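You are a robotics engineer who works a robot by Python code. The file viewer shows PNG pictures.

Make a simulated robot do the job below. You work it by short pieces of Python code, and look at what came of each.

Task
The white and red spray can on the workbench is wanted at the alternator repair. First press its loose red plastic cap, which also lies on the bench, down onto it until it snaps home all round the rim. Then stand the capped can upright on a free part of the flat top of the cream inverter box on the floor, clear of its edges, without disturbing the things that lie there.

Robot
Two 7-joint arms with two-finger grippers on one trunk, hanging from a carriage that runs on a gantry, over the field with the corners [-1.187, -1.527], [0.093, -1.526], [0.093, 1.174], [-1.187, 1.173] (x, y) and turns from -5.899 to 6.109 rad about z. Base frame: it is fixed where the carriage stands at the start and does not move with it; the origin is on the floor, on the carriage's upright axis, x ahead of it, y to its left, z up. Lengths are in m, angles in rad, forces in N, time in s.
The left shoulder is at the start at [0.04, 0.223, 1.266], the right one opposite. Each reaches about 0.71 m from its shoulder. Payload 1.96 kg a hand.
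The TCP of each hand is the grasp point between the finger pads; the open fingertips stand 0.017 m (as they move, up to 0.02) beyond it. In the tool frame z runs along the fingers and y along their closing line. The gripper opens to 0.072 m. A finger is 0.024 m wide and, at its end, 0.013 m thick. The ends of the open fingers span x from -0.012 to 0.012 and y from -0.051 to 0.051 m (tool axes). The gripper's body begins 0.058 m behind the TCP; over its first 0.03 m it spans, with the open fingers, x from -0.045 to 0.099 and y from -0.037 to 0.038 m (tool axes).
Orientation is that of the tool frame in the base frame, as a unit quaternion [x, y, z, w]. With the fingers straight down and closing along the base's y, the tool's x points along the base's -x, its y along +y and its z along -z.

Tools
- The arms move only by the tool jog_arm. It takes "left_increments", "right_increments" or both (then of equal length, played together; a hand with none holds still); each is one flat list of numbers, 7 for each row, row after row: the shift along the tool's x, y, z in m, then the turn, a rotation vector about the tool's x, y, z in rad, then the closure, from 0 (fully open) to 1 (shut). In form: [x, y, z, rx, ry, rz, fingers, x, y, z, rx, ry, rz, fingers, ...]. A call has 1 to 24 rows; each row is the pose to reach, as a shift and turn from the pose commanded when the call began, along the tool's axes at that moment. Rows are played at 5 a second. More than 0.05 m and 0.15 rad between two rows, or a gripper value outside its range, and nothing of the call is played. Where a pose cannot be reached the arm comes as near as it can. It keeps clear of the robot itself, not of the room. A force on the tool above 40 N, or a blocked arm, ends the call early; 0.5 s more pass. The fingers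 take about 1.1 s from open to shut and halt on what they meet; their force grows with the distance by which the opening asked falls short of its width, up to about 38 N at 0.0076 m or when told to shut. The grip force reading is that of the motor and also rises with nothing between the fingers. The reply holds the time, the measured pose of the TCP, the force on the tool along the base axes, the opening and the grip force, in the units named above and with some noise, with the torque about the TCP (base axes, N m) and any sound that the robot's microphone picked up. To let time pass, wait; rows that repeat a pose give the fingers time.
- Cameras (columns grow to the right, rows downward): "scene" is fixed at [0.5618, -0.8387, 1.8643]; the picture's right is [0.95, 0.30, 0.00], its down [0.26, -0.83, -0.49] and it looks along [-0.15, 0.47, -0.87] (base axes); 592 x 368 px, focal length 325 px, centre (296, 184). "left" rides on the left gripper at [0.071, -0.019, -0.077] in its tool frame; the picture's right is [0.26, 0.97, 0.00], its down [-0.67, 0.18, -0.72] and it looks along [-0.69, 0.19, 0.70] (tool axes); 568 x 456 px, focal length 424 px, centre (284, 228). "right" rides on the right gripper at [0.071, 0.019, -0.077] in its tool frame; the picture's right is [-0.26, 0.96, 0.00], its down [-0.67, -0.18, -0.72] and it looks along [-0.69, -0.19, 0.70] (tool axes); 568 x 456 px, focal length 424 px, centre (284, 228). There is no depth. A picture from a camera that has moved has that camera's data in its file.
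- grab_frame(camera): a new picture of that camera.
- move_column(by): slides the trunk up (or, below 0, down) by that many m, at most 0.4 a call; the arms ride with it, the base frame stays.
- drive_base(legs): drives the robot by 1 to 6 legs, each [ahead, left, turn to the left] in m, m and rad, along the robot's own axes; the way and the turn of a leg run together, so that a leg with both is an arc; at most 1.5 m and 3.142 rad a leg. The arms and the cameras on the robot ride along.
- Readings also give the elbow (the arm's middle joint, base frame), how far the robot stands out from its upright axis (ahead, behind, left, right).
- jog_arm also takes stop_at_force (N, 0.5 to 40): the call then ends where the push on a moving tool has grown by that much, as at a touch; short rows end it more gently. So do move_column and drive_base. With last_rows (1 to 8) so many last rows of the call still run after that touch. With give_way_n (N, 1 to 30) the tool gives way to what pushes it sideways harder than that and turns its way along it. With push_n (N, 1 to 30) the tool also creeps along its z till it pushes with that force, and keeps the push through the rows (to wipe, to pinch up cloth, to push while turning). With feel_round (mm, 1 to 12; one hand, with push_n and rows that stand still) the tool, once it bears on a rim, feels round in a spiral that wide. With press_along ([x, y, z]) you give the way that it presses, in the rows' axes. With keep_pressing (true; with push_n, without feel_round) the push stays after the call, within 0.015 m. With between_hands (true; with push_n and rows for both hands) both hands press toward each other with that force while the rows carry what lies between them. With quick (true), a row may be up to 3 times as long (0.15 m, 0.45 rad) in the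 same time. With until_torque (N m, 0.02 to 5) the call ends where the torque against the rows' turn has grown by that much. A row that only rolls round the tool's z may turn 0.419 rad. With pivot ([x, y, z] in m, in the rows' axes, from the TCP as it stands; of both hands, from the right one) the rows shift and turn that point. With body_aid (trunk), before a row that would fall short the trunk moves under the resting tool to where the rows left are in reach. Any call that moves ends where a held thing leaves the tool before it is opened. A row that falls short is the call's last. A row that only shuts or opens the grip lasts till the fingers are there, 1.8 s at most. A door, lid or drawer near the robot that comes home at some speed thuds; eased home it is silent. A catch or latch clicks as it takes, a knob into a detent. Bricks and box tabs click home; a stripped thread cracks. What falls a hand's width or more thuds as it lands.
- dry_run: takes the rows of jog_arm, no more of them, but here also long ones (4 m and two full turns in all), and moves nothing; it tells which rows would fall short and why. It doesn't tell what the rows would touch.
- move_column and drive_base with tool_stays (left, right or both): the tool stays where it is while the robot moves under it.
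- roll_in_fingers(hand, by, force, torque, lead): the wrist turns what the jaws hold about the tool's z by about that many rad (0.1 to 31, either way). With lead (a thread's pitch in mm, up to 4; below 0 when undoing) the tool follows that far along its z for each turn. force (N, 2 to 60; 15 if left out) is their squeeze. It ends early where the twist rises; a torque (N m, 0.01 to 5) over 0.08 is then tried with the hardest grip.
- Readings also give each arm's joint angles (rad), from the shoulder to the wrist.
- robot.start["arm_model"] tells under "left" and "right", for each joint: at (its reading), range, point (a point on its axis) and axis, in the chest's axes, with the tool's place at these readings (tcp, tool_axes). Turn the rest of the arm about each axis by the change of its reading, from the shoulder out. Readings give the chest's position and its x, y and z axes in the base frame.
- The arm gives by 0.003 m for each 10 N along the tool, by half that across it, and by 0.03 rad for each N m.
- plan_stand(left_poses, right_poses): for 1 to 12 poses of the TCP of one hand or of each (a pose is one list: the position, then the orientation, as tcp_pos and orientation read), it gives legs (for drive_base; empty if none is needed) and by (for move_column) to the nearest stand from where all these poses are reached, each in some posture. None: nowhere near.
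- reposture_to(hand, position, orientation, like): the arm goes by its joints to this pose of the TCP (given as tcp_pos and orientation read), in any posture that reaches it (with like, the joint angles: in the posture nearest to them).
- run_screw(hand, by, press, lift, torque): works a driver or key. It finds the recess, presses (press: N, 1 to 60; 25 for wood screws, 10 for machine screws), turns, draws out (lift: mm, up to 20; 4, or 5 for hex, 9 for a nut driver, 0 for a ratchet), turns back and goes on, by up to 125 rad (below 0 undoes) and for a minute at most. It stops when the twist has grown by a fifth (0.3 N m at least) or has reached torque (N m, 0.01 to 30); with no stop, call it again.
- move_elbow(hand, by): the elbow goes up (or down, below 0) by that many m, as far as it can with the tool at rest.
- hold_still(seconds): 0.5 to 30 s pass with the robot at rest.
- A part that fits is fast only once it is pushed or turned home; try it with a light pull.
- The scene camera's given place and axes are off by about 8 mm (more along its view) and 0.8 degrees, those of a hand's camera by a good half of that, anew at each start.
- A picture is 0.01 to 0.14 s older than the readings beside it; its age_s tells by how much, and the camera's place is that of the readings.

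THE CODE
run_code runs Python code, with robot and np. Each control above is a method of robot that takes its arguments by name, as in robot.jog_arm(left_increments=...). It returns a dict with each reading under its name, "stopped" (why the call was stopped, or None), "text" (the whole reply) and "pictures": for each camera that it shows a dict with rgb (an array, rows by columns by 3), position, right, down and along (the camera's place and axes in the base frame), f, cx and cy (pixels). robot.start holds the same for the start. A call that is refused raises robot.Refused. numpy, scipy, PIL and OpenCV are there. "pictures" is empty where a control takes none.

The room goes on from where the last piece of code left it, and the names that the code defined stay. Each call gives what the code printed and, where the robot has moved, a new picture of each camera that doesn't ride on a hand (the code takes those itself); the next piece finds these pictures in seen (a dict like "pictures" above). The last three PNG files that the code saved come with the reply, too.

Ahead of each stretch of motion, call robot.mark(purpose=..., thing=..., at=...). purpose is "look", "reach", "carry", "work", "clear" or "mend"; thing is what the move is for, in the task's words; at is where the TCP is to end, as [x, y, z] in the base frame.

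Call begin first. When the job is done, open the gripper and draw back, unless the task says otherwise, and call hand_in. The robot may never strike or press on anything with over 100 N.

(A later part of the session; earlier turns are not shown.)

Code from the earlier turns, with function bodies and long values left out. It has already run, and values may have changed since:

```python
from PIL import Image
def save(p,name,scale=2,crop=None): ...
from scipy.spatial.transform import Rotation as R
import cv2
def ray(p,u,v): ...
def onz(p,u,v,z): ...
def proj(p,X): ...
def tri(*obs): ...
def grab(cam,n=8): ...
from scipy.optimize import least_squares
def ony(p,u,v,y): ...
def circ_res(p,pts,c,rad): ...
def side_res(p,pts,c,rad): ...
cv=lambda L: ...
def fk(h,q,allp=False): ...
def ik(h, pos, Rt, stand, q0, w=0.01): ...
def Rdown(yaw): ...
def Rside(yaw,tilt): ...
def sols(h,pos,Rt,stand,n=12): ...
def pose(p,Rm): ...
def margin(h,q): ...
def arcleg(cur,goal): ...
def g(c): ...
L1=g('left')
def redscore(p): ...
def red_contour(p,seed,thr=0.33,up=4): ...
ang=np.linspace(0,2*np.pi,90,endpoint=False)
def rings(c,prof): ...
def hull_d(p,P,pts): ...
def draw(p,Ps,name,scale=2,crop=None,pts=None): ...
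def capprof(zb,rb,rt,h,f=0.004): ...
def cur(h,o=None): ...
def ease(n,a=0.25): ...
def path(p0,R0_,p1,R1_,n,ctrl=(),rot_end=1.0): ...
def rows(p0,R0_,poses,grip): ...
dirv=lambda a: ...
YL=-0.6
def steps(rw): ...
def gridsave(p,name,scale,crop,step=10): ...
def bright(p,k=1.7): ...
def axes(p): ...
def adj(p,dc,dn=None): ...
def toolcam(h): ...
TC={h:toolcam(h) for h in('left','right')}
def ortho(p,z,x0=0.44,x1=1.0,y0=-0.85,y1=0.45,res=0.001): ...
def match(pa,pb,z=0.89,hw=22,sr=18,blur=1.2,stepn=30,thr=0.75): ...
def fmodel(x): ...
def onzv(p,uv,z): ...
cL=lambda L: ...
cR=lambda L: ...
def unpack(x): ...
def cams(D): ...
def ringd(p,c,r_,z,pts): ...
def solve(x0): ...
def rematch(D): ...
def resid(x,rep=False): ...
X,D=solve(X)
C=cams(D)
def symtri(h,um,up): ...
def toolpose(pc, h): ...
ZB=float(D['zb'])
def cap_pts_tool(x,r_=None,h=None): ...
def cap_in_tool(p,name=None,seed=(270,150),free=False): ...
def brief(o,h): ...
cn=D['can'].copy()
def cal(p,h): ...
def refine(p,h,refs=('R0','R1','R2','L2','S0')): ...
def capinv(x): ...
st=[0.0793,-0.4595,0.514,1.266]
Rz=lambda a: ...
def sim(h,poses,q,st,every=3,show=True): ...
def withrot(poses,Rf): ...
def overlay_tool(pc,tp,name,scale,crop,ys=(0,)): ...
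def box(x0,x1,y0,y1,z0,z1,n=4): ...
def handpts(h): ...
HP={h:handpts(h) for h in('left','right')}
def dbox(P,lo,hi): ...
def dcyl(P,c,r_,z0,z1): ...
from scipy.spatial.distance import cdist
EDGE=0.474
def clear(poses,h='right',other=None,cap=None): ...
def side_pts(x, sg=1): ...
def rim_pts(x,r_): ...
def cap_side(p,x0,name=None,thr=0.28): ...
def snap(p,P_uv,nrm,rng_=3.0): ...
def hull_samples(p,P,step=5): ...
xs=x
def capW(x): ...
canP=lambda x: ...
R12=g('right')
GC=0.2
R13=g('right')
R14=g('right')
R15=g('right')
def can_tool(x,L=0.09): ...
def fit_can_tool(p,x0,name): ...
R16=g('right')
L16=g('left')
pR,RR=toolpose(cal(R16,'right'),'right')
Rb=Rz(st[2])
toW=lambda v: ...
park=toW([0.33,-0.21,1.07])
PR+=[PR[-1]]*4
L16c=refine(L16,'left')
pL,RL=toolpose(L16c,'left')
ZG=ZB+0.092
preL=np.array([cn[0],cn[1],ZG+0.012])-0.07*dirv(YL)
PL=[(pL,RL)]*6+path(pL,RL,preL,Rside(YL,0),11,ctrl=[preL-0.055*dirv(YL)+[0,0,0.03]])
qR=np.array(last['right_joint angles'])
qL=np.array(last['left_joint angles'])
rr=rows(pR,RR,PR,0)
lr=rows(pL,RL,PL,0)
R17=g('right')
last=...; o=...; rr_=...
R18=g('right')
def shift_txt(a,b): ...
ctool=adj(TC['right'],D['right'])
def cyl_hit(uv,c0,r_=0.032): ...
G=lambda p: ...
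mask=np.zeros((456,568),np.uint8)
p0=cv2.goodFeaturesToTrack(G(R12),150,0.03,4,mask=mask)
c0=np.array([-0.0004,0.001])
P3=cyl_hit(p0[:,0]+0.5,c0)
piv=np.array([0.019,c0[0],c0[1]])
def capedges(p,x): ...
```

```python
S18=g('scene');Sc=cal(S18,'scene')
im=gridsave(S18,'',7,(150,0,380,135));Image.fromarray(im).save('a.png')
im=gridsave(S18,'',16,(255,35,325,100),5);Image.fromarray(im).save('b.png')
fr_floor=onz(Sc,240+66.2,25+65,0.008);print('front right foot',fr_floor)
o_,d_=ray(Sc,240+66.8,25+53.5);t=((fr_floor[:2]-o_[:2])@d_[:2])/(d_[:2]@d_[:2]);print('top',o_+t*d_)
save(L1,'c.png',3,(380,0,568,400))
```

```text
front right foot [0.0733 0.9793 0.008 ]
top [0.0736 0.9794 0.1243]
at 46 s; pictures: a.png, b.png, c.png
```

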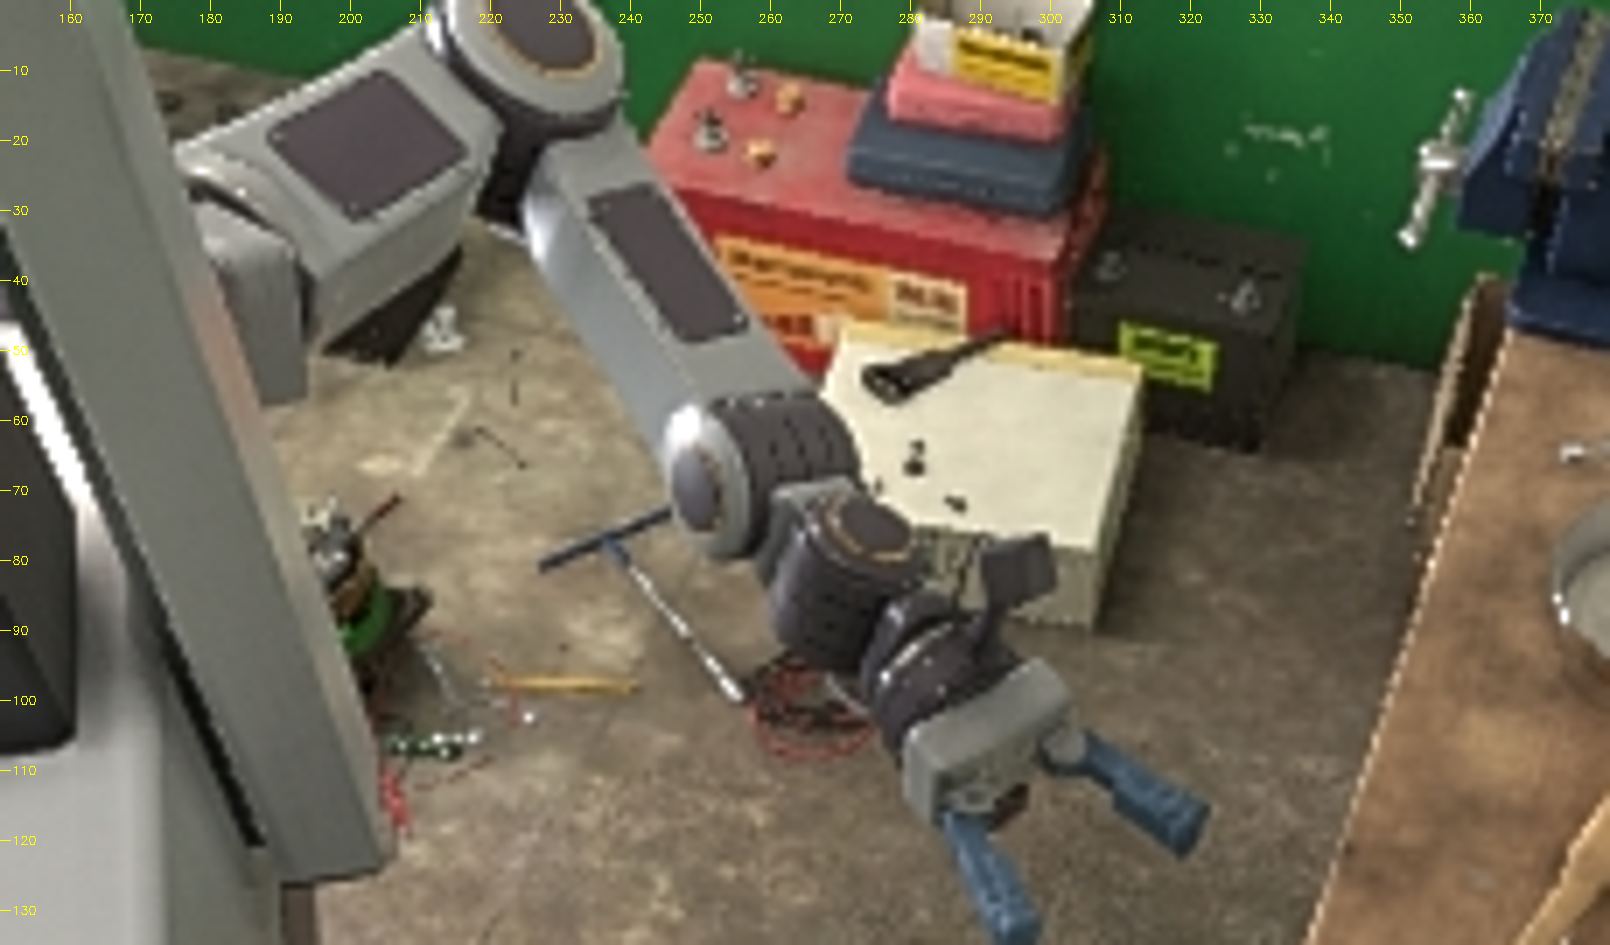

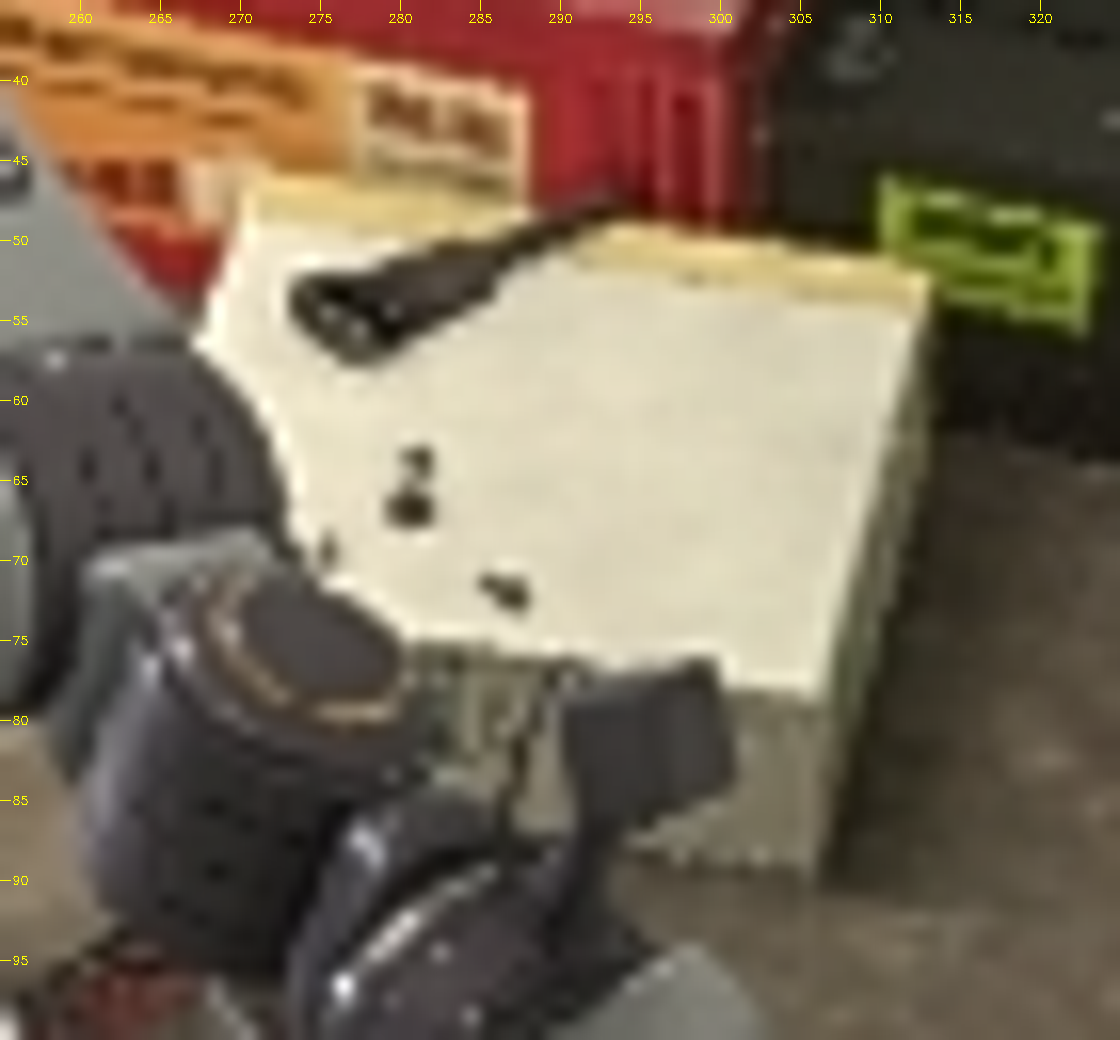

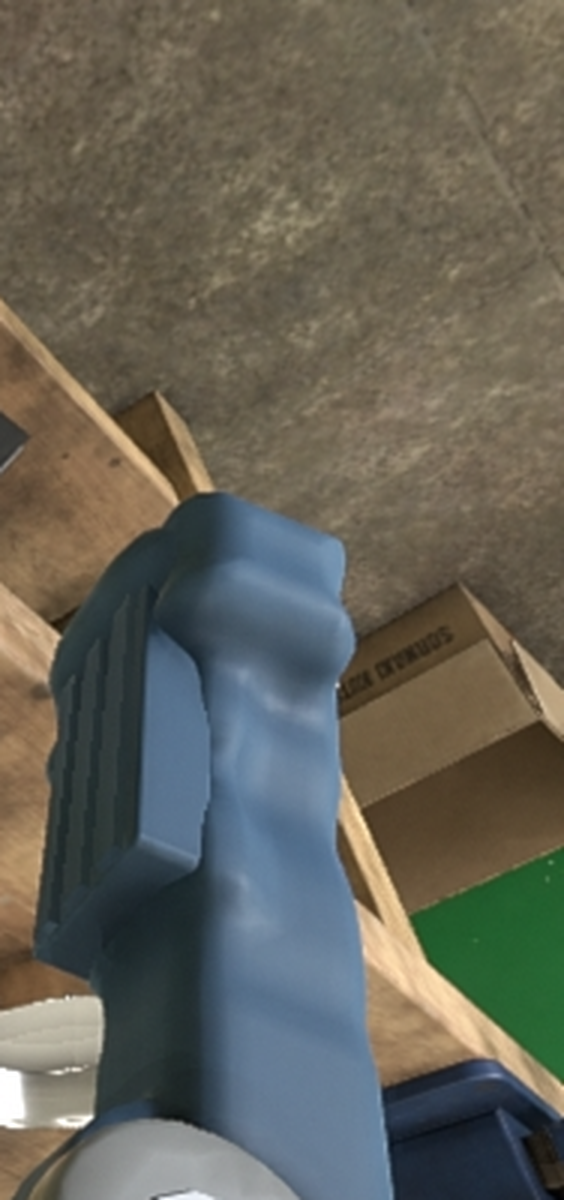

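```python
ZT=0.125
BOX=np.array([onz(Sc,u,v,ZT) for u,v in((261.8,71.5),(306.8,78.5),(313.3,52),(270.5,46))]);print(BOX)
for nm,uv in dict(screwA=(286.5,72),nutB=(280.5,66.5),nutC=(281,64),driver_head=(279,57),driver_mid=(286,53),target=(297,63.5)).items(): print(nm,onz(Sc,*uv,ZT))
for nm,uv,z in(('cardboard near top',(352,74),0.35),('cardboard far top',(361,39),0.35),('red batt front top r',(301,36),0.24),('black batt foot',(329,64),0),('wall foot',(345,52),0),('stator',(200,85),0.1),('vise handle',(351,34),0.9)): print(nm,onz(Sc,*uv,z))
print('cardboard foot (L1)',onz(C['L1'],380+460/3,583/3,0))
TG=np.array([-0.035,1.125,ZT+0.10])
qg,e,er=ik('left',[cn[0],cn[1],ZB+0.10],Rside(YL,0),st,np.array([0.98,0.49,1.23,1.43,-0.6,-0.22,1.13]));print('grasp',qg,e)
res=[]
for ry in(-0.9,-0.6,-0.3,0,0.3):
  for lx in(0.22,0.28,0.34):
    for ly in(0.0,0.08,0.16,0.24):
        q=qg
        p0_=Rz(-st[2])@(np.array([cn[0],cn[1],0])-[st[0],st[1],0])+[0,0,ZB+0.10-1.266]
        p1_=np.array([lx,ly,TG[2]-0.685]);worst=0
        for t in(0.33,0.66,1):
            q,e,er=ik('left',p0_*(1-t)+p1_*t,Rside(-1.114*(1-t)+ry*t,0),[0,0,0,0],q);worst=max(worst,e,er/10)
        if worst<0.001: res.append((round(margin('left',q),2),ry,lx,ly,q.round(2)))
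res.sort(key=lambda r_:-r_[0])
for r_ in res[:25]: print(r_)
```

```text
[[-0.2724  0.9422  0.125 ]
 [ 0.0738  0.9787  0.125 ]
 [ 0.037   1.2773  0.125 ]
 [-0.3097  1.237   0.125 ]]
screwA [-0.0927  0.9963  0.125 ]
nutB [-0.1557  1.0386  0.125 ]
nutC [-0.1611  1.0661  0.125 ]
driver_head [-0.202   1.1361  0.125 ]
driver_mid [-0.1649  1.1975  0.125 ]
target [-0.0455  1.1105  0.125 ]
cardboard near top [0.4077 0.8768 0.35  ]
cardboard far top [0.3888 1.2428 0.35  ]
red batt front top r [-0.0697  1.2824  0.24  ]
black batt foot [0.1647 1.3291 0.    ]
wall foot [0.2559 1.5154 0.    ]
stator [-0.671   0.6881  0.1   ]
vise handle [0.3996 0.5045 0.9   ]
cardboard foot (L1) [0.3984 1.1198 0.    ]
grasp [ 0.9533  0.2309  1.3055  1.1228 -0.5377 -0.2424  1.1909] 4.069914197496401e-06
(np.float64(0.62), -0.9, 0.34, 0.16, array([ 0.22,  0.44,  1.79,  0.66, -0.85, -0.97,  1.1 ]))
(np.float64(0.55), -0.9, 0.34, 0.08, array([ 0.28,  0.32,  1.58,  0.69, -0.92, -0.74,  1.08]))
(np.float64(0.53), -0.9, 0.28, 0.24, array([ 0.03,  0.58,  2.03,  0.69, -0.84, -1.21,  1.08]))
(np.float64(0.52), -0.9, 0.34, 0.0, array([ 0.29,  0.12,  1.56,  0.6 , -0.86, -0.65,  0.98]))
(np.float64(0.5), -0.9, 0.22, 0.24, array([-0.13,  0.62,  2.03,  0.79, -0.96, -1.21,  1.08]))
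(np.float64(0.5), -0.6, 0.34, 0.24, array([ 0.09,  0.47,  2.03,  0.64, -0.97, -0.91,  1.18]))
(np.float64(0.47), -0.9, 0.34, 0.24, array([ 0.2 ,  0.49,  2.09,  0.5 , -0.58, -1.29,  0.98]))
(np.float64(0.44), -0.9, 0.28, 0.0, array([ 0.23,  0.22,  1.37,  0.8 , -1.03, -0.5 ,  0.96]))
(np.float64(0.4), -0.9, 0.28, 0.16, array([ 0.13,  0.53,  1.63,  0.8 , -1.06, -0.86,  1.13]))
(np.float64(0.39), -0.6, 0.34, 0.0, array([ 0.18, -0.01,  1.7 ,  0.55, -1.  , -0.51,  0.9 ]))
(np.float64(0.38), -0.9, 0.28, 0.08, array([ 0.22,  0.41,  1.4 ,  0.86, -1.09, -0.61,  1.05]))
(np.float64(0.35), -0.6, 0.34, 0.08, array([ 0.2 ,  0.24,  1.56,  0.7 , -1.12, -0.44,  1.07]))
(np.float64(0.34), -0.6, 0.34, 0.16, array([ 0.17,  0.39,  1.68,  0.71, -1.13, -0.59,  1.18]))
(np.float64(0.33), -0.9, 0.22, 0.0, array([ 0.14,  0.26,  1.28,  0.89, -1.14, -0.46,  0.88]))
(np.float64(0.3), -0.6, 0.28, 0.24, array([-0.05,  0.52,  1.94,  0.73, -1.16, -0.86,  1.23]))
(np.float64(0.29), -0.6, 0.28, 0.0, array([ 0.09,  0.06,  1.51,  0.67, -1.18, -0.39,  0.91]))
(np.float64(0.27), -0.9, 0.22, 0.08, array([ 0.13,  0.45,  1.32,  0.95, -1.2 , -0.58,  0.98]))
(np.float64(0.26), -0.9, 0.22, 0.16, array([ 0.02,  0.57,  1.55,  0.88, -1.2 , -0.82,  1.1 ]))
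(np.float64(0.23), -0.3, 0.34, 0.08, array([ 0.11,  0.05,  1.72,  0.58, -1.23, -0.33,  1.  ]))
(np.float64(0.22), -0.3, 0.22, 0.0, array([-0.24, -0.18,  2.08,  0.6 , -1.15, -0.79,  0.62]))
(np.float64(0.22), -0.3, 0.34, 0.24, array([ 0.08,  0.4 ,  1.83,  0.64, -1.25, -0.48,  1.27]))
(np.float64(0.21), -0.6, 0.22, 0.24, array([-0.2 ,  0.53,  1.99,  0.78, -1.26, -0.92,  1.21]))
(np.float64(0.21), -0.6, 0.28, 0.08, array([ 0.12,  0.3 ,  1.44,  0.83, -1.26, -0.38,  1.02]))
(np.float64(0.21), -0.3, 0.28, 0.0, array([-0.09, -0.19,  2.06,  0.54, -1.1 , -0.68,  0.66]))
(np.float64(0.2), 0, 0.28, 0.08, array([-0.14, -0.19,  2.26,  0.57, -1.27, -0.67,  0.75]))
at 46 s; pictures: none, as the robot has not moved
```

```python
pR,RR=toolpose(cal(R18,'right'),'right');qR=np.array(last['right_joint angles'])
for pk,yw,roll in(([0.33,-0.21,1.07],0.8,0),([0.34,-0.17,1.03],0.55,0.3),([0.34,-0.17,1.03],0.55,0.8),([0.33,-0.15,1.03],0.7,0.0),([0.36,-0.2,1.03],0.4,0.8)):
    park=toW(pk);Rk=Rside(yw,0)@Rz(np.pi+roll)
    PR=path(pR,RR,park,Rk,12,ctrl=[pR-0.09*dirv(0.8),pR-0.11*dirv(0.8)])
    q,w_=sim('right',PR,qR,st,show=False);print(pk,yw,roll,park.round(3),q.round(2),fk('right',q,True)[2][3].round(2),round(w_,4))
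```

```text
[0.33, -0.21, 1.07] 0.8 0 [ 0.47 -0.48  1.07] [ 0.46  1.24  1.36  2.42 -1.27  0.15 -2.68] [ 0.08 -0.46 -0.1 ] 0.0
[0.34, -0.17, 1.03] 0.55 0.3 [ 0.459 -0.44   1.03 ] [ 0.16  0.75  1.66  2.22 -1.45  0.21 -2.73] [ 0.08 -0.38 -0.21] 0.0
[0.34, -0.17, 1.03] 0.55 0.8 [ 0.459 -0.44   1.03 ] [ 0.16  0.75  1.66  2.22 -1.45  0.21 -2.23] [ 0.08 -0.38 -0.21] 0.0
[0.33, -0.15, 1.03] 0.7 0.0 [ 0.44  -0.428  1.03 ] [ 0.33  0.82  1.43  2.25 -1.45  0.2  -2.95] [ 0.1  -0.39 -0.19] 0.0
[0.36, -0.2, 1.03] 0.4 0.8 [ 0.491 -0.457  1.03 ] [ 0.09  0.7   1.85  2.17 -1.45  0.26 -2.25] [ 0.07 -0.37 -0.22] 0.0
at 46 s; pictures: none, as the robot has not moved
```

```python
park=toW([0.34,-0.18,1.04]);Rk=Rside(0.6,0)@Rz(np.pi+0.3)
Pp=path(pR,RR,park,Rk,11,ctrl=[pR-0.09*dirv(0.8),pR-0.11*dirv(0.8)])
rvk=R.from_matrix(RR.T@Rk).as_rotvec();kk=[0,0,0,0.05,0.15,0.3,0.5,0.7,0.86,0.96,1]
PR=[(pR,RR)]*2+[(p,RR@R.from_rotvec(rvk*k).as_matrix()) for (p,_),k in zip(Pp,kk)];PR+=[PR[-1]]*3
L18=g('left');L18c=refine(L18,'left');pL,RL=toolpose(L18c,'left')
ZG=ZB+0.10
preL=np.array([cn[0],cn[1],ZG+0.012])-0.07*dirv(YL)
PL=[(pL,RL)]*5+path(pL,RL,preL,Rside(YL,0),11,ctrl=[preL-0.055*dirv(YL)+[0,0,0.03]])
print('min hands',min(cdist(HP['right']@Ra.T+a,HP['left']@Rb_.T+b).min() for (a,Ra),(b,Rb_) in zip(PR,PL)))
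print('can R',[round(dcyl(HP['right']@Ra.T+a,cn,0.032,ZB,1.054),3) for a,Ra in PR])
print('bench R',min(dbox(HP['right']@Ra.T+a,[EDGE,-0.82,0.7],[1.1,0.6,ZB]) for a,Ra in PR))
rr=rows(pR,RR,PR,0);lr=rows(pL,RL,PL,0);print(steps(rr),steps(lr))
d=robot.dry_run(left_increments=lr,right_increments=rr)['text'];print(d)
if d.startswith('every row'):
    robot.mark(purpose='clear',thing='red plastic cap (right hand lets go; left hand comes to the spray can)',at=[float(v) for v in park])
    o=robot.jog_arm(left_increments=lr,right_increments=rr);last=o;brief(o,'right');brief(o,'left')
    L19=g('left');R19=g('right');S19=g('scene');save(L19,'l.png');save(R19,'r.png');save(S19,'s.png',6,(250,110,390,250))
```

```text
refine 96 [-0.0007 -0.0006  0.0008 -0.0008 -0.     -0.0002]
min hands 0.06712628099662978
can R [np.float64(0.002), np.float64(0.002), np.float64(0.003), np.float64(0.006), np.float64(0.011), np.float64(0.023), np.float64(0.036), np.float64(0.049), np.float64(0.06), np.float64(0.07), np.float64(0.077), np.float64(0.083), np.float64(0.085), np.float64(0.085), np.float64(0.085), np.float64(0.085)]
bench R 0.04798725831197459
[0.0188 0.0713 0.0713] [0.0165 0.0173 0.0173]
every row is in reach
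stopped: None t 49.9
  right tcp_pos [0.465, -0.4491, 1.0407]
  right orientation [-0.106, 0.699, 0.307, 0.637]
  right ft_force [-0.7, 0.5, 0.1]
  right wrist_torque [0.01, 0.01, -0.03]
  right grip_width 0.072
  right finger_force 0.0
  right joint angles [0.072, 0.848, 1.796, 2.293, -1.302, 0.208, -2.684]
  trunk travel left (down, up): [-0.589, 0.251]
  robot x, y, heading: [0.0791, -0.4603, 0.513]
  chest position: [0.0783, -0.4586, 1.2649]
stopped: None t 49.9
  left tcp_pos [0.4677, -0.2678, 0.9922]
  left orientation [0.675, -0.211, 0.676, 0.209]
  left ft_force [0.0, 0.0, 1.2]
  left wrist_torque [-0.02, -0.01, 0.01]
  left grip_width 0.0719
  left finger_force 0.0
  left joint angles [1.009, 0.504, 1.215, 1.459, -0.604, -0.204, 1.143]
  trunk travel left (down, up): [-0.589, 0.251]
  robot x, y, heading: [0.0791, -0.4603, 0.513]
  chest position: [0.0783, -0.4586, 1.2649]
at 50 s; pictures: scene, l.png, r.png, s.png
```

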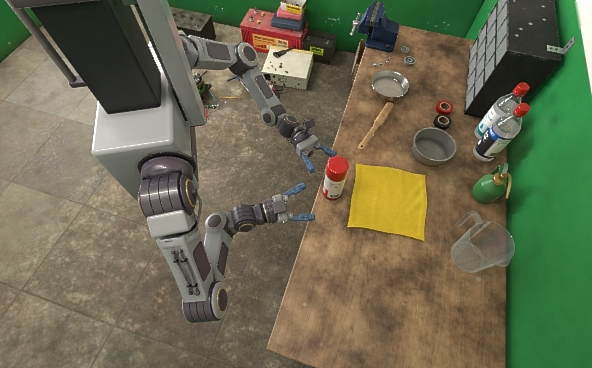

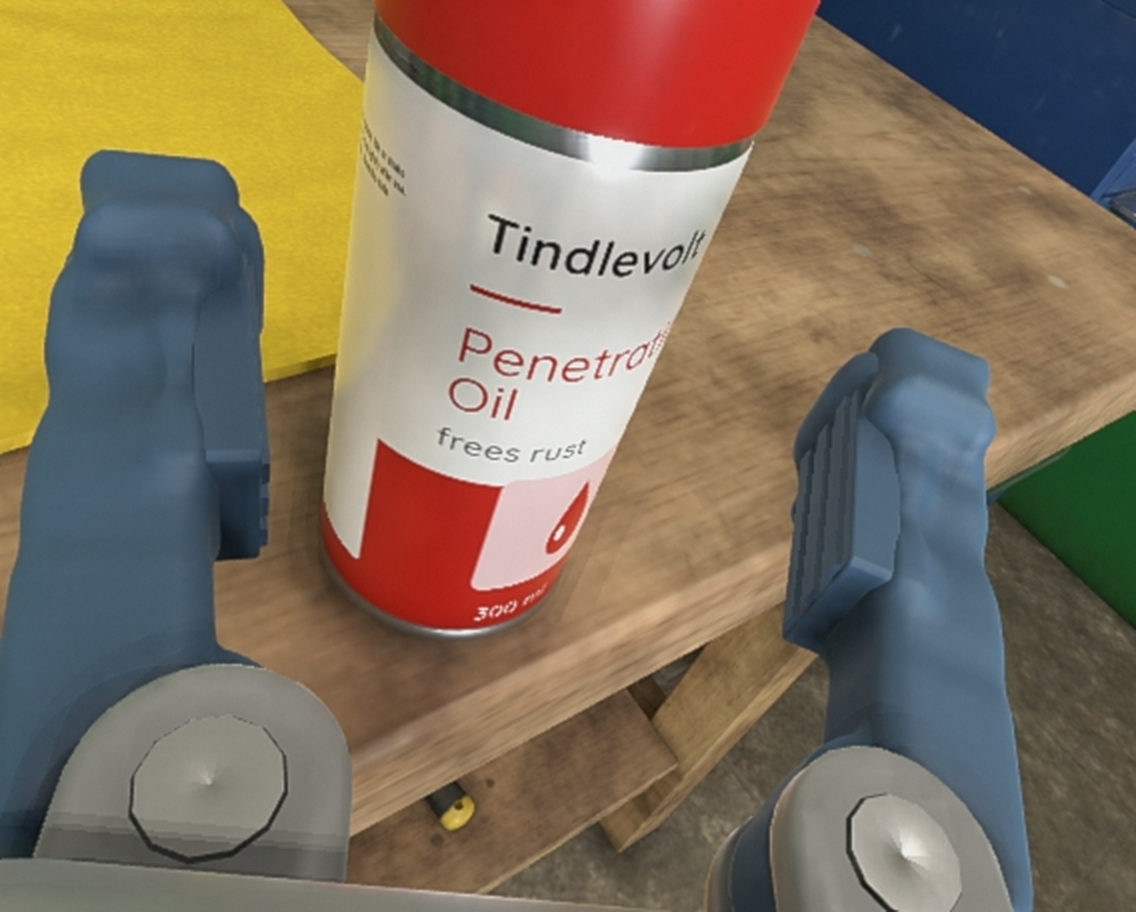

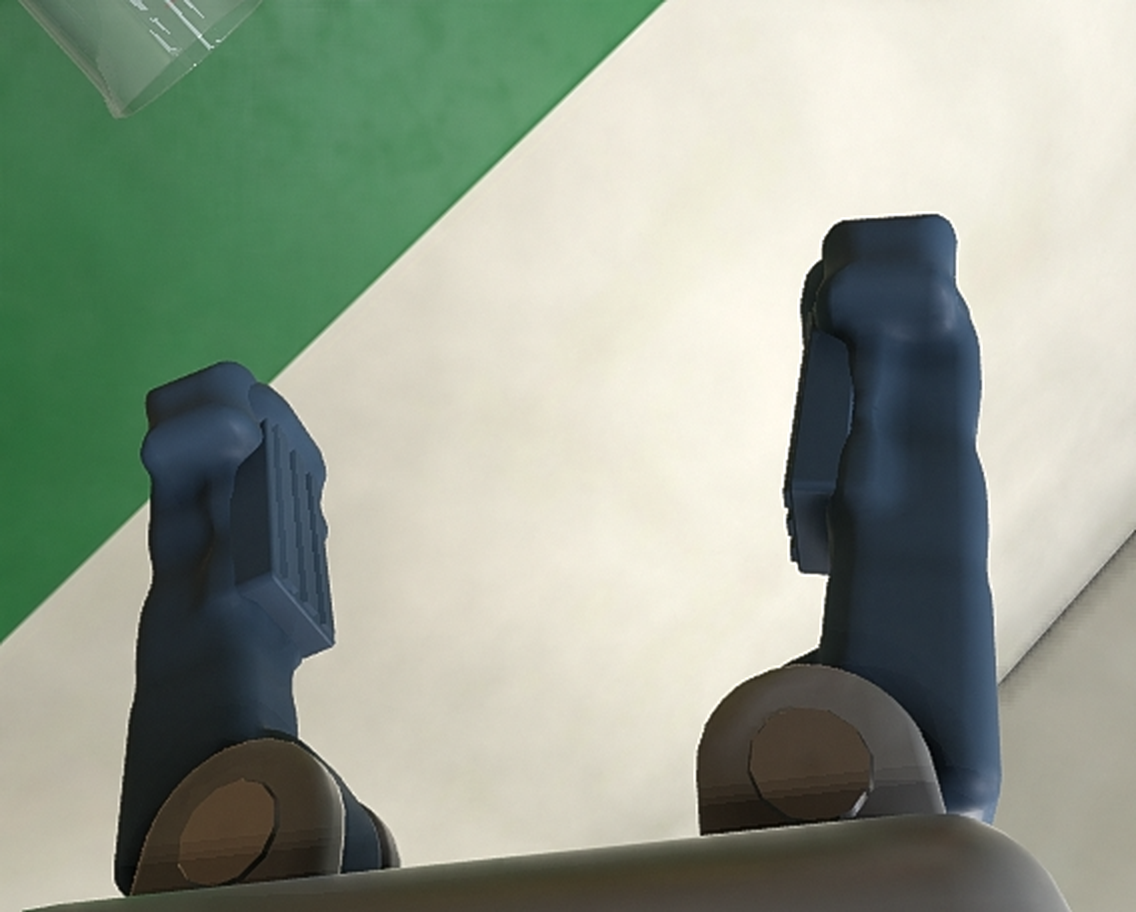

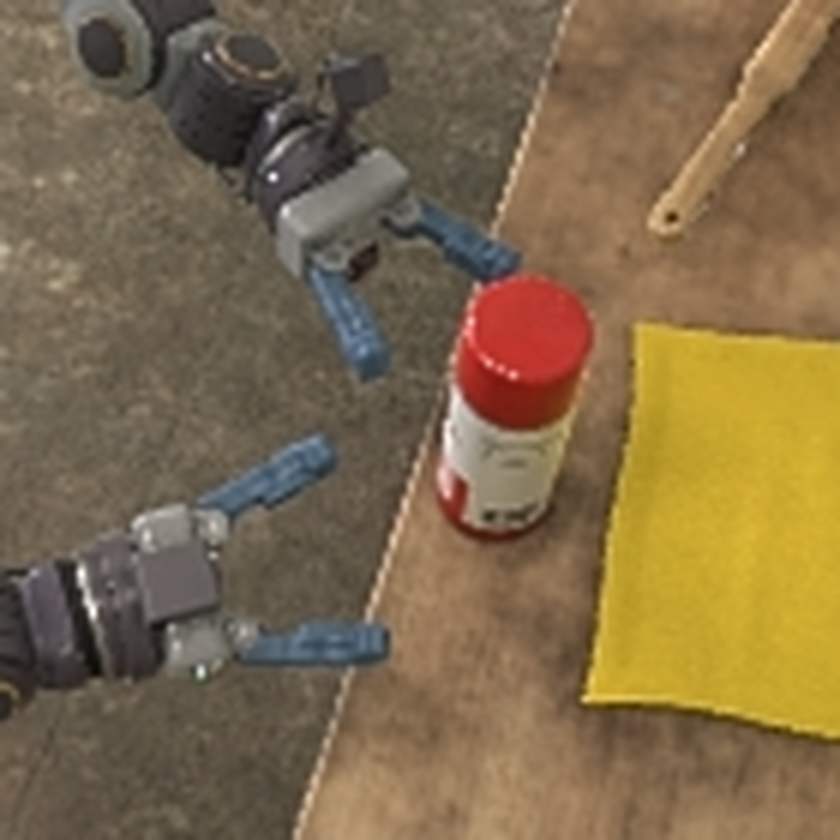

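```python
L19c=cal(L19,'left');pL,RL=toolpose(L19c,'left');print(pL,RL)
x=np.array([cn[0],cn[1],0.032,ZB+0.001])
cP=lambda x:rings(x,[(x[2]-0.0005,x[3]),(x[2],x[3]+0.003),(x[2],x[3]+0.126)])
for rg_ in(6,3):
    Q,N=hull_samples(L19c,cP(x),4);ok=Q[:,1]>75;pts=snap(L19,Q[ok],N[ok],rg_)
    o_=least_squares(lambda x:np.r_[hull_d(L19c,cP(x),pts),(x[2]-0.032)/0.00005,(x[3]-ZB)/0.001],x,loss='cauchy',f_scale=0.5,x_scale=0.003);x=o_.x
print(x,np.median(np.abs(o_.fun)));cnL=x
print('in tool',RL.T@(np.array([x[0],x[1],x[3]+0.1])-pL))
# cap rim / label edge heights round the visible side
def hit(p,u,v,c,r_):
    o_,d_=ray(p,u,v);w=o_[:2]-c[:2];a=d_[:2]@d_[:2];b=2*w@d_[:2];c_=w@w-r_*r_;return o_+d_*(-b-np.sqrt(max(b*b-4*a*c_,0)))/(2*a)
rs=redscore(L19)
for u in(195,205,220,240,265,290,320,345,362,372):
    col=rs[:110,u];v=np.where(col>0.3)[0].max()+1.0
    X_=hit(L19c,u+0.5,v,x,0.032);print(u,v,'angle %.0f'%np.degrees(np.arctan2(X_[1]-x[1],X_[0]-x[0])),'rim z over base %.4f'%(X_[2]-x[3]))
draw(L19c,[cP(x)],'a.png',3,(140,0,420,330),pts)
```

```text
[ 0.4676 -0.2684  0.9921] [[ 0.001  -0.5681  0.823 ]
 [-0.0033 -0.823  -0.5681]
 [ 1.     -0.0022 -0.0027]]
[ 0.5257 -0.3071  0.0325  0.8809] 0.11284366476763807
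in tool [-0.011  -0.0011  0.0698]
195 15.0 angle 84 rim z over base 0.1273
205 25.0 angle 95 rim z over base 0.1274
220 36.0 angle 107 rim z over base 0.1275
240 48.0 angle 119 rim z over base 0.1273
265 58.0 angle 133 rim z over base 0.1275
290 65.0 angle 145 rim z over base 0.1278
320 71.0 angle 161 rim z over base 0.1278
345 74.0 angle 176 rim z over base 0.1274
362 72.0 angle -171 rim z over base 0.1274
372 69.0 angle -159 rim z over base 0.1270
at 50 s; pictures: a.png
```

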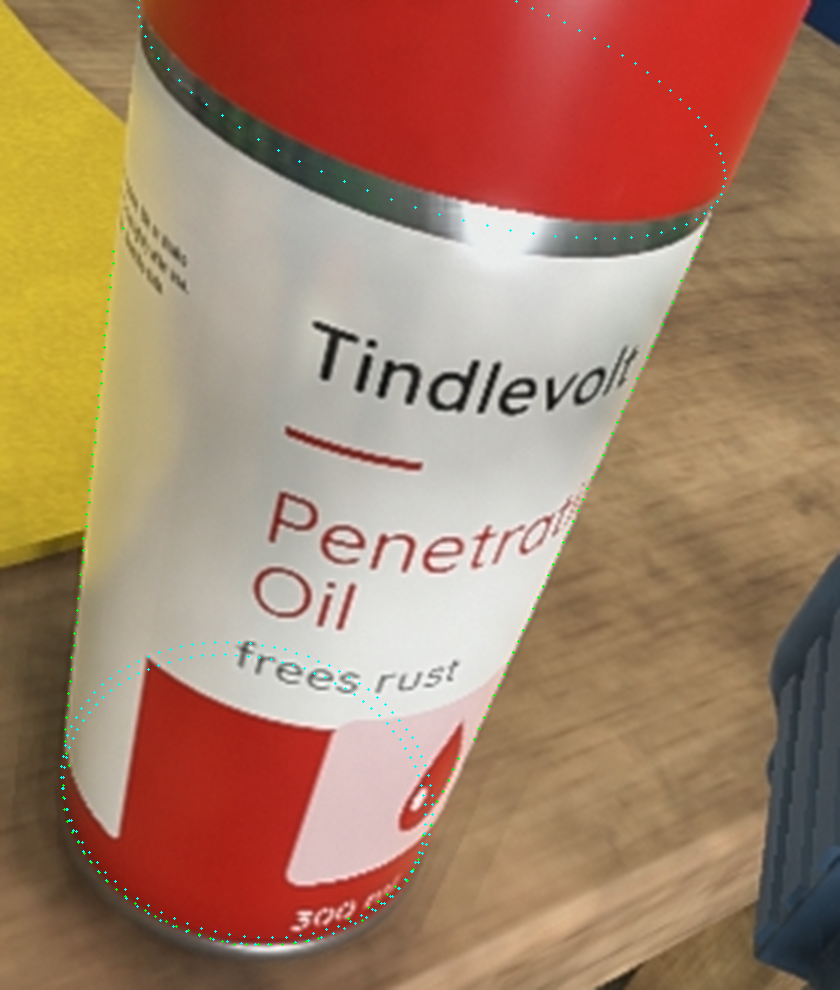

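```python
gL=np.array([cnL[0],cnL[1],ZG])-0.0025*dirv(YL);RG=Rside(YL,0)
ps=path(pL,RL,gL,RG,7,ctrl=[gL-0.04*dirv(YL)])
lr=rows(pL,RL,ps,0);print(steps(lr))
robot.mark(purpose='reach',thing='capped spray can',at=[float(v) for v in gL])
o=robot.jog_arm(left_increments=lr);last=o;brief(o,'left')
L20=g('left');L20c=cal(L20,'left');pL,RL=toolpose(L20c,'left');print(pL)
draw(L20c,[cP(cnL)],'a.png',2)
```

```text
[0.0123 0.001  0.001 ]
stopped: None t 51.6
  left tcp_pos [0.5236, -0.305, 0.9819]
  left orientation [0.675, -0.208, 0.677, 0.207]
  left ft_force [-0.6, 0.4, 0.1]
  left wrist_torque [-0.03, -0.02, 0.02]
  left grip_width 0.0719
  left finger_force 0.0
  left joint angles [0.967, 0.241, 1.279, 1.133, -0.56, -0.232, 1.208]
  trunk travel left (down, up): [-0.589, 0.251]
  robot x, y, heading: [0.0791, -0.4603, 0.513]
  chest position: [0.0782, -0.4586, 1.2649]
[ 0.5234 -0.3051  0.9811]
at 52 s; pictures: scene, a.png
```

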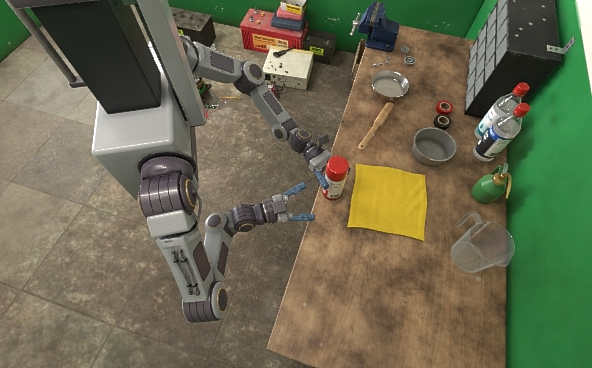

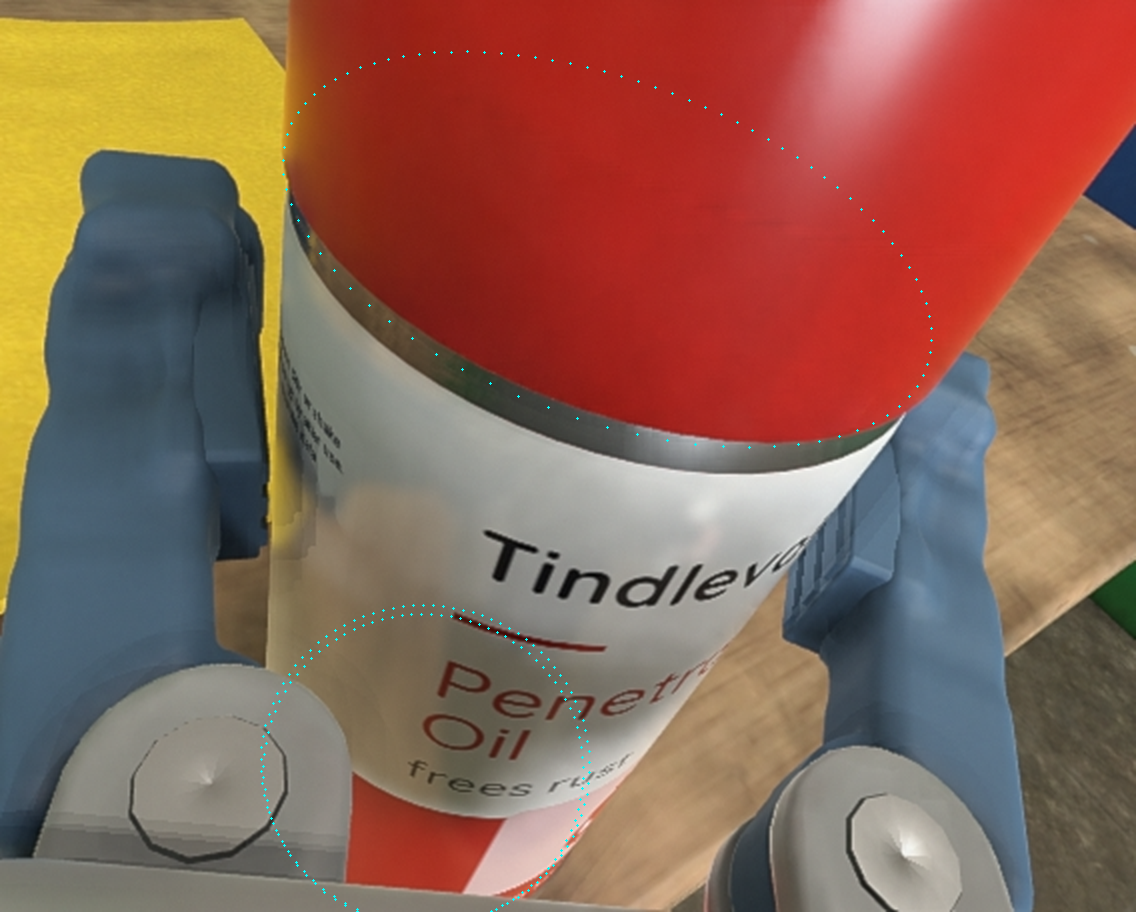

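```python
GL=0.3
robot.mark(purpose='carry',thing='capped spray can to the inverter box',at=[-0.035,1.125,0.225])
o=robot.jog_arm(left_increments=[0,0,0,0,0,0,GL]*2);last=o;brief(o,'left')
L21=g('left')
if o['left_grip_width']>0.06 and o['left_finger_force']>20:
    o=robot.jog_arm(left_increments=[0.005,0,0,0,0,0,GL, 0.015,0,-0.001,0,0,0,GL, 0.025,0,-0.004,0,0,0,GL, 0.03,0,-0.008,0,0,0,GL]);last=o;brief(o,'left')
L22=g('left')
def shiftL(a,b):
    A=np.asarray(a['rgb'],np.float32).mean(2);B=np.asarray(b['rgb'],np.float32).mean(2)
    c=cv2.matchTemplate(B[240:335,215:360],A[260:315,235:340],cv2.TM_CCOEFF_NORMED);k=np.unravel_index(c.argmax(),c.shape)
    return k[1]-20,k[0]-20,round(float(c[k]),2)
print(shiftL(L20,L21),shiftL(L21,L22));save(L22,'l.png')
```

```text
stopped: None t 52.8
  left tcp_pos [0.5235, -0.3051, 0.9819]
  left orientation [0.674, -0.207, 0.678, 0.209]
  left ft_force [-0.1, -0.4, 1.0]
  left wrist_torque [0.01, -0.02, 0.01]
  left grip_width 0.07
  left finger_force 37.5
  left joint angles [0.963, 0.239, 1.283, 1.126, -0.565, -0.239, 1.211]
  trunk travel left (down, up): [-0.589, 0.251]
  robot x, y, heading: [0.0791, -0.4603, 0.513]
  chest position: [0.0782, -0.4586, 1.2649]
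stopped: None t 54.1
  left tcp_pos [0.5166, -0.2997, 1.0099]
  left orientation [0.674, -0.206, 0.678, 0.21]
  left ft_force [0.1, -0.6, -2.5]
  left wrist_torque [0.03, 0.0, 0.0]
  left grip_width 0.07
  left finger_force 38.1
  left joint angles [1.042, 0.328, 1.271, 1.309, -0.539, -0.154, 1.206]
  trunk travel left (down, up): [-0.589, 0.251]
  robot x, y, heading: [0.0791, -0.4603, 0.513]
  chest position: [0.0781, -0.4585, 1.2648]
(np.int64(-2), np.int64(-1), 0.98) (np.int64(0), np.int64(0), 1.0)
at 54 s; pictures: scene, l.png
```

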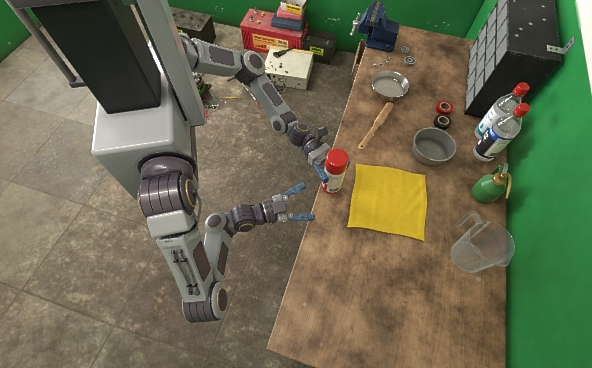

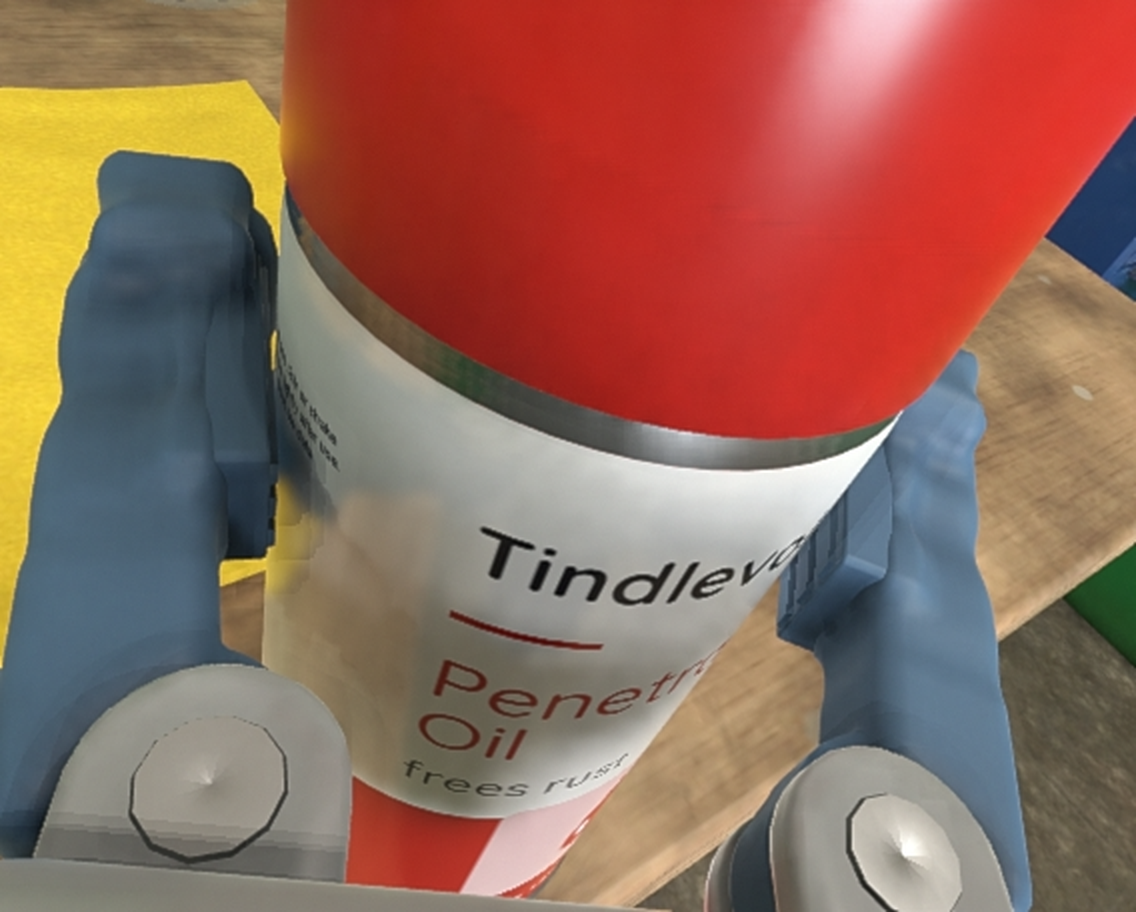

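```python
TGxy=np.array([-0.04,1.115]);H2=1.12
st2=np.r_[TGxy-(Rz(H2)@[0.33,0.07,0])[:2],H2];print(st2)
st1=np.array([-0.14,-0.15,H2]);st0=np.array([0.0787,-0.4595,0.5135])
legs=[arcleg(st0,st1),arcleg(st1,st2)];print(legs)
pL,RL=toolpose(cal(L22,'left'),'left');pR,RR=cur('right')
def armpts(h,q):
    pts=fk(h,q,True)[2];L=[pts[1],pts[3],pts[5]]
    return np.vstack([np.linspace(a,b,8) for a,b in zip(L[:-1],L[1:])])+[0,0,1.266]
toR=lambda P:(P-[st0[0],st0[1],0])@Rz(st0[2])
canT=np.vstack([np.c_[np.full(18,z),0.0325*np.cos(ang[::5]),0.0025+0.0325*np.sin(ang[::5])] for z in(-0.1,-0.05,0,0.074)])
B_h=toR(np.vstack([HP['left']@RL.T+pL,canT@RL.T+pL,HP['right']@RR.T+pR]))
B_a=np.vstack([armpts(h,np.array(last[h+'_joint angles'])) for h in('left','right')])
OBS=dict(bench=([EDGE,-0.82,0],[1.1,0.62,ZB]),brush=([0.55,-0.14,0],[0.68,0.12,0.95]),pan=([0.52,0.1,0],[0.72,0.34,0.95]),vise=([0.385,0.40,0.8],[0.64,0.62,1.08]),card=([0.37,0.85,0],[0.8,1.4,0.45]),batt=([-0.55,1.27,0],[0.0,1.55,0.5]),black=([-0.1,1.29,0],[0.2,1.55,0.24]),wall=([-2,1.5,0],[2,2,3]),inv=([-0.31,0.94,0],[0.075,1.28,0.16]),stator=([-0.9,0.55,0],[-0.5,0.9,0.25]))
def atpose(s3,dz=0):
    f=lambda P:P@Rz(s3[2]).T+[s3[0],s3[1],dz]
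    return {k:min(dbox(f(B_h),*b),dbox(f(B_a),*b)-0.06) for k,b in OBS.items()}
def roll_out(s3,leg,n=20):
    out=[];s3=np.array(s3,float)
    for i in range(n):
        s3=s3+np.r_[(Rz(s3[2]+leg[2]/n/2)@[leg[0]/n,leg[1]/n,0])[:2],leg[2]/n];out.append(s3)
    return out
tr=roll_out(st0,legs[0]);tr+=roll_out(tr[-1],legs[1]);print(tr[-1],max(t_[0] for t_ in tr))
ds=[atpose(t_) for t_ in tr];mins={k:round(min(d_[k] for d_ in ds),3) for k in OBS};print('drive',mins)
ds=[atpose(st2,-z) for z in np.linspace(0,0.585,10)];print('lower',{k:round(min(d_[k] for d_ in ds),3) for k in OBS})
if min(mins.values())>0.02:
    robot.mark(purpose='carry',thing='capped spray can to the inverter box',at=[-0.04,1.115,0.225])
    o=robot.drive_base(legs=legs);last=o;brief(o,'left')
    L23=g('left');S23=g('scene');print(shiftL(L21,L23));save(L23,'l.png');save(S23,'s.png',5,(170,0,390,150))
```

```text
[-0.1208  0.7875  1.12  ]
[[0.07705715989919462, 0.37705007456825335, 0.6065000000000002], [0.8521953039809501, 0.3911282503223903, 0.0]]
[-0.1208  0.7875  1.12  ] 0.07251807045032539
drive {'bench': np.float64(0.03), 'brush': np.float64(0.058), 'pan': np.float64(0.148), 'vise': np.float64(0.06), 'card': np.float64(0.497), 'batt': np.float64(0.438), 'black': np.float64(0.677), 'wall': np.float64(0.274), 'inv': np.float64(0.752), 'stator': np.float64(0.828)}
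lower {'bench': np.float64(0.153), 'brush': np.float64(0.556), 'pan': np.float64(0.354), 'vise': np.float64(0.068), 'card': np.float64(0.125), 'batt': np.float64(0.044), 'black': np.float64(0.125), 'wall': np.float64(0.274), 'inv': np.float64(0.172), 'stator': np.float64(0.381)}
stopped: None t 61.1
  left tcp_pos [0.1599, 1.1659, 1.0108]
  left orientation [0.704, 0.001, 0.71, 0.002]
  left ft_force [-0.7, 0.2, -3.4]
  left wrist_torque [0.01, 0.03, -0.01]
  left grip_width 0.07
  left finger_force 38.2
  left joint angles [1.04, 0.328, 1.271, 1.309, -0.541, -0.154, 1.204]
  trunk travel left (down, up): [-0.588, 0.252]
  robot x, y, heading: [-0.1129, 0.7896, 1.108]
  chest position: [-0.1114, 0.7878, 1.2657]
(np.int64(0), np.int64(0), 0.98)
at 61 s; pictures: scene, l.png, s.png
```

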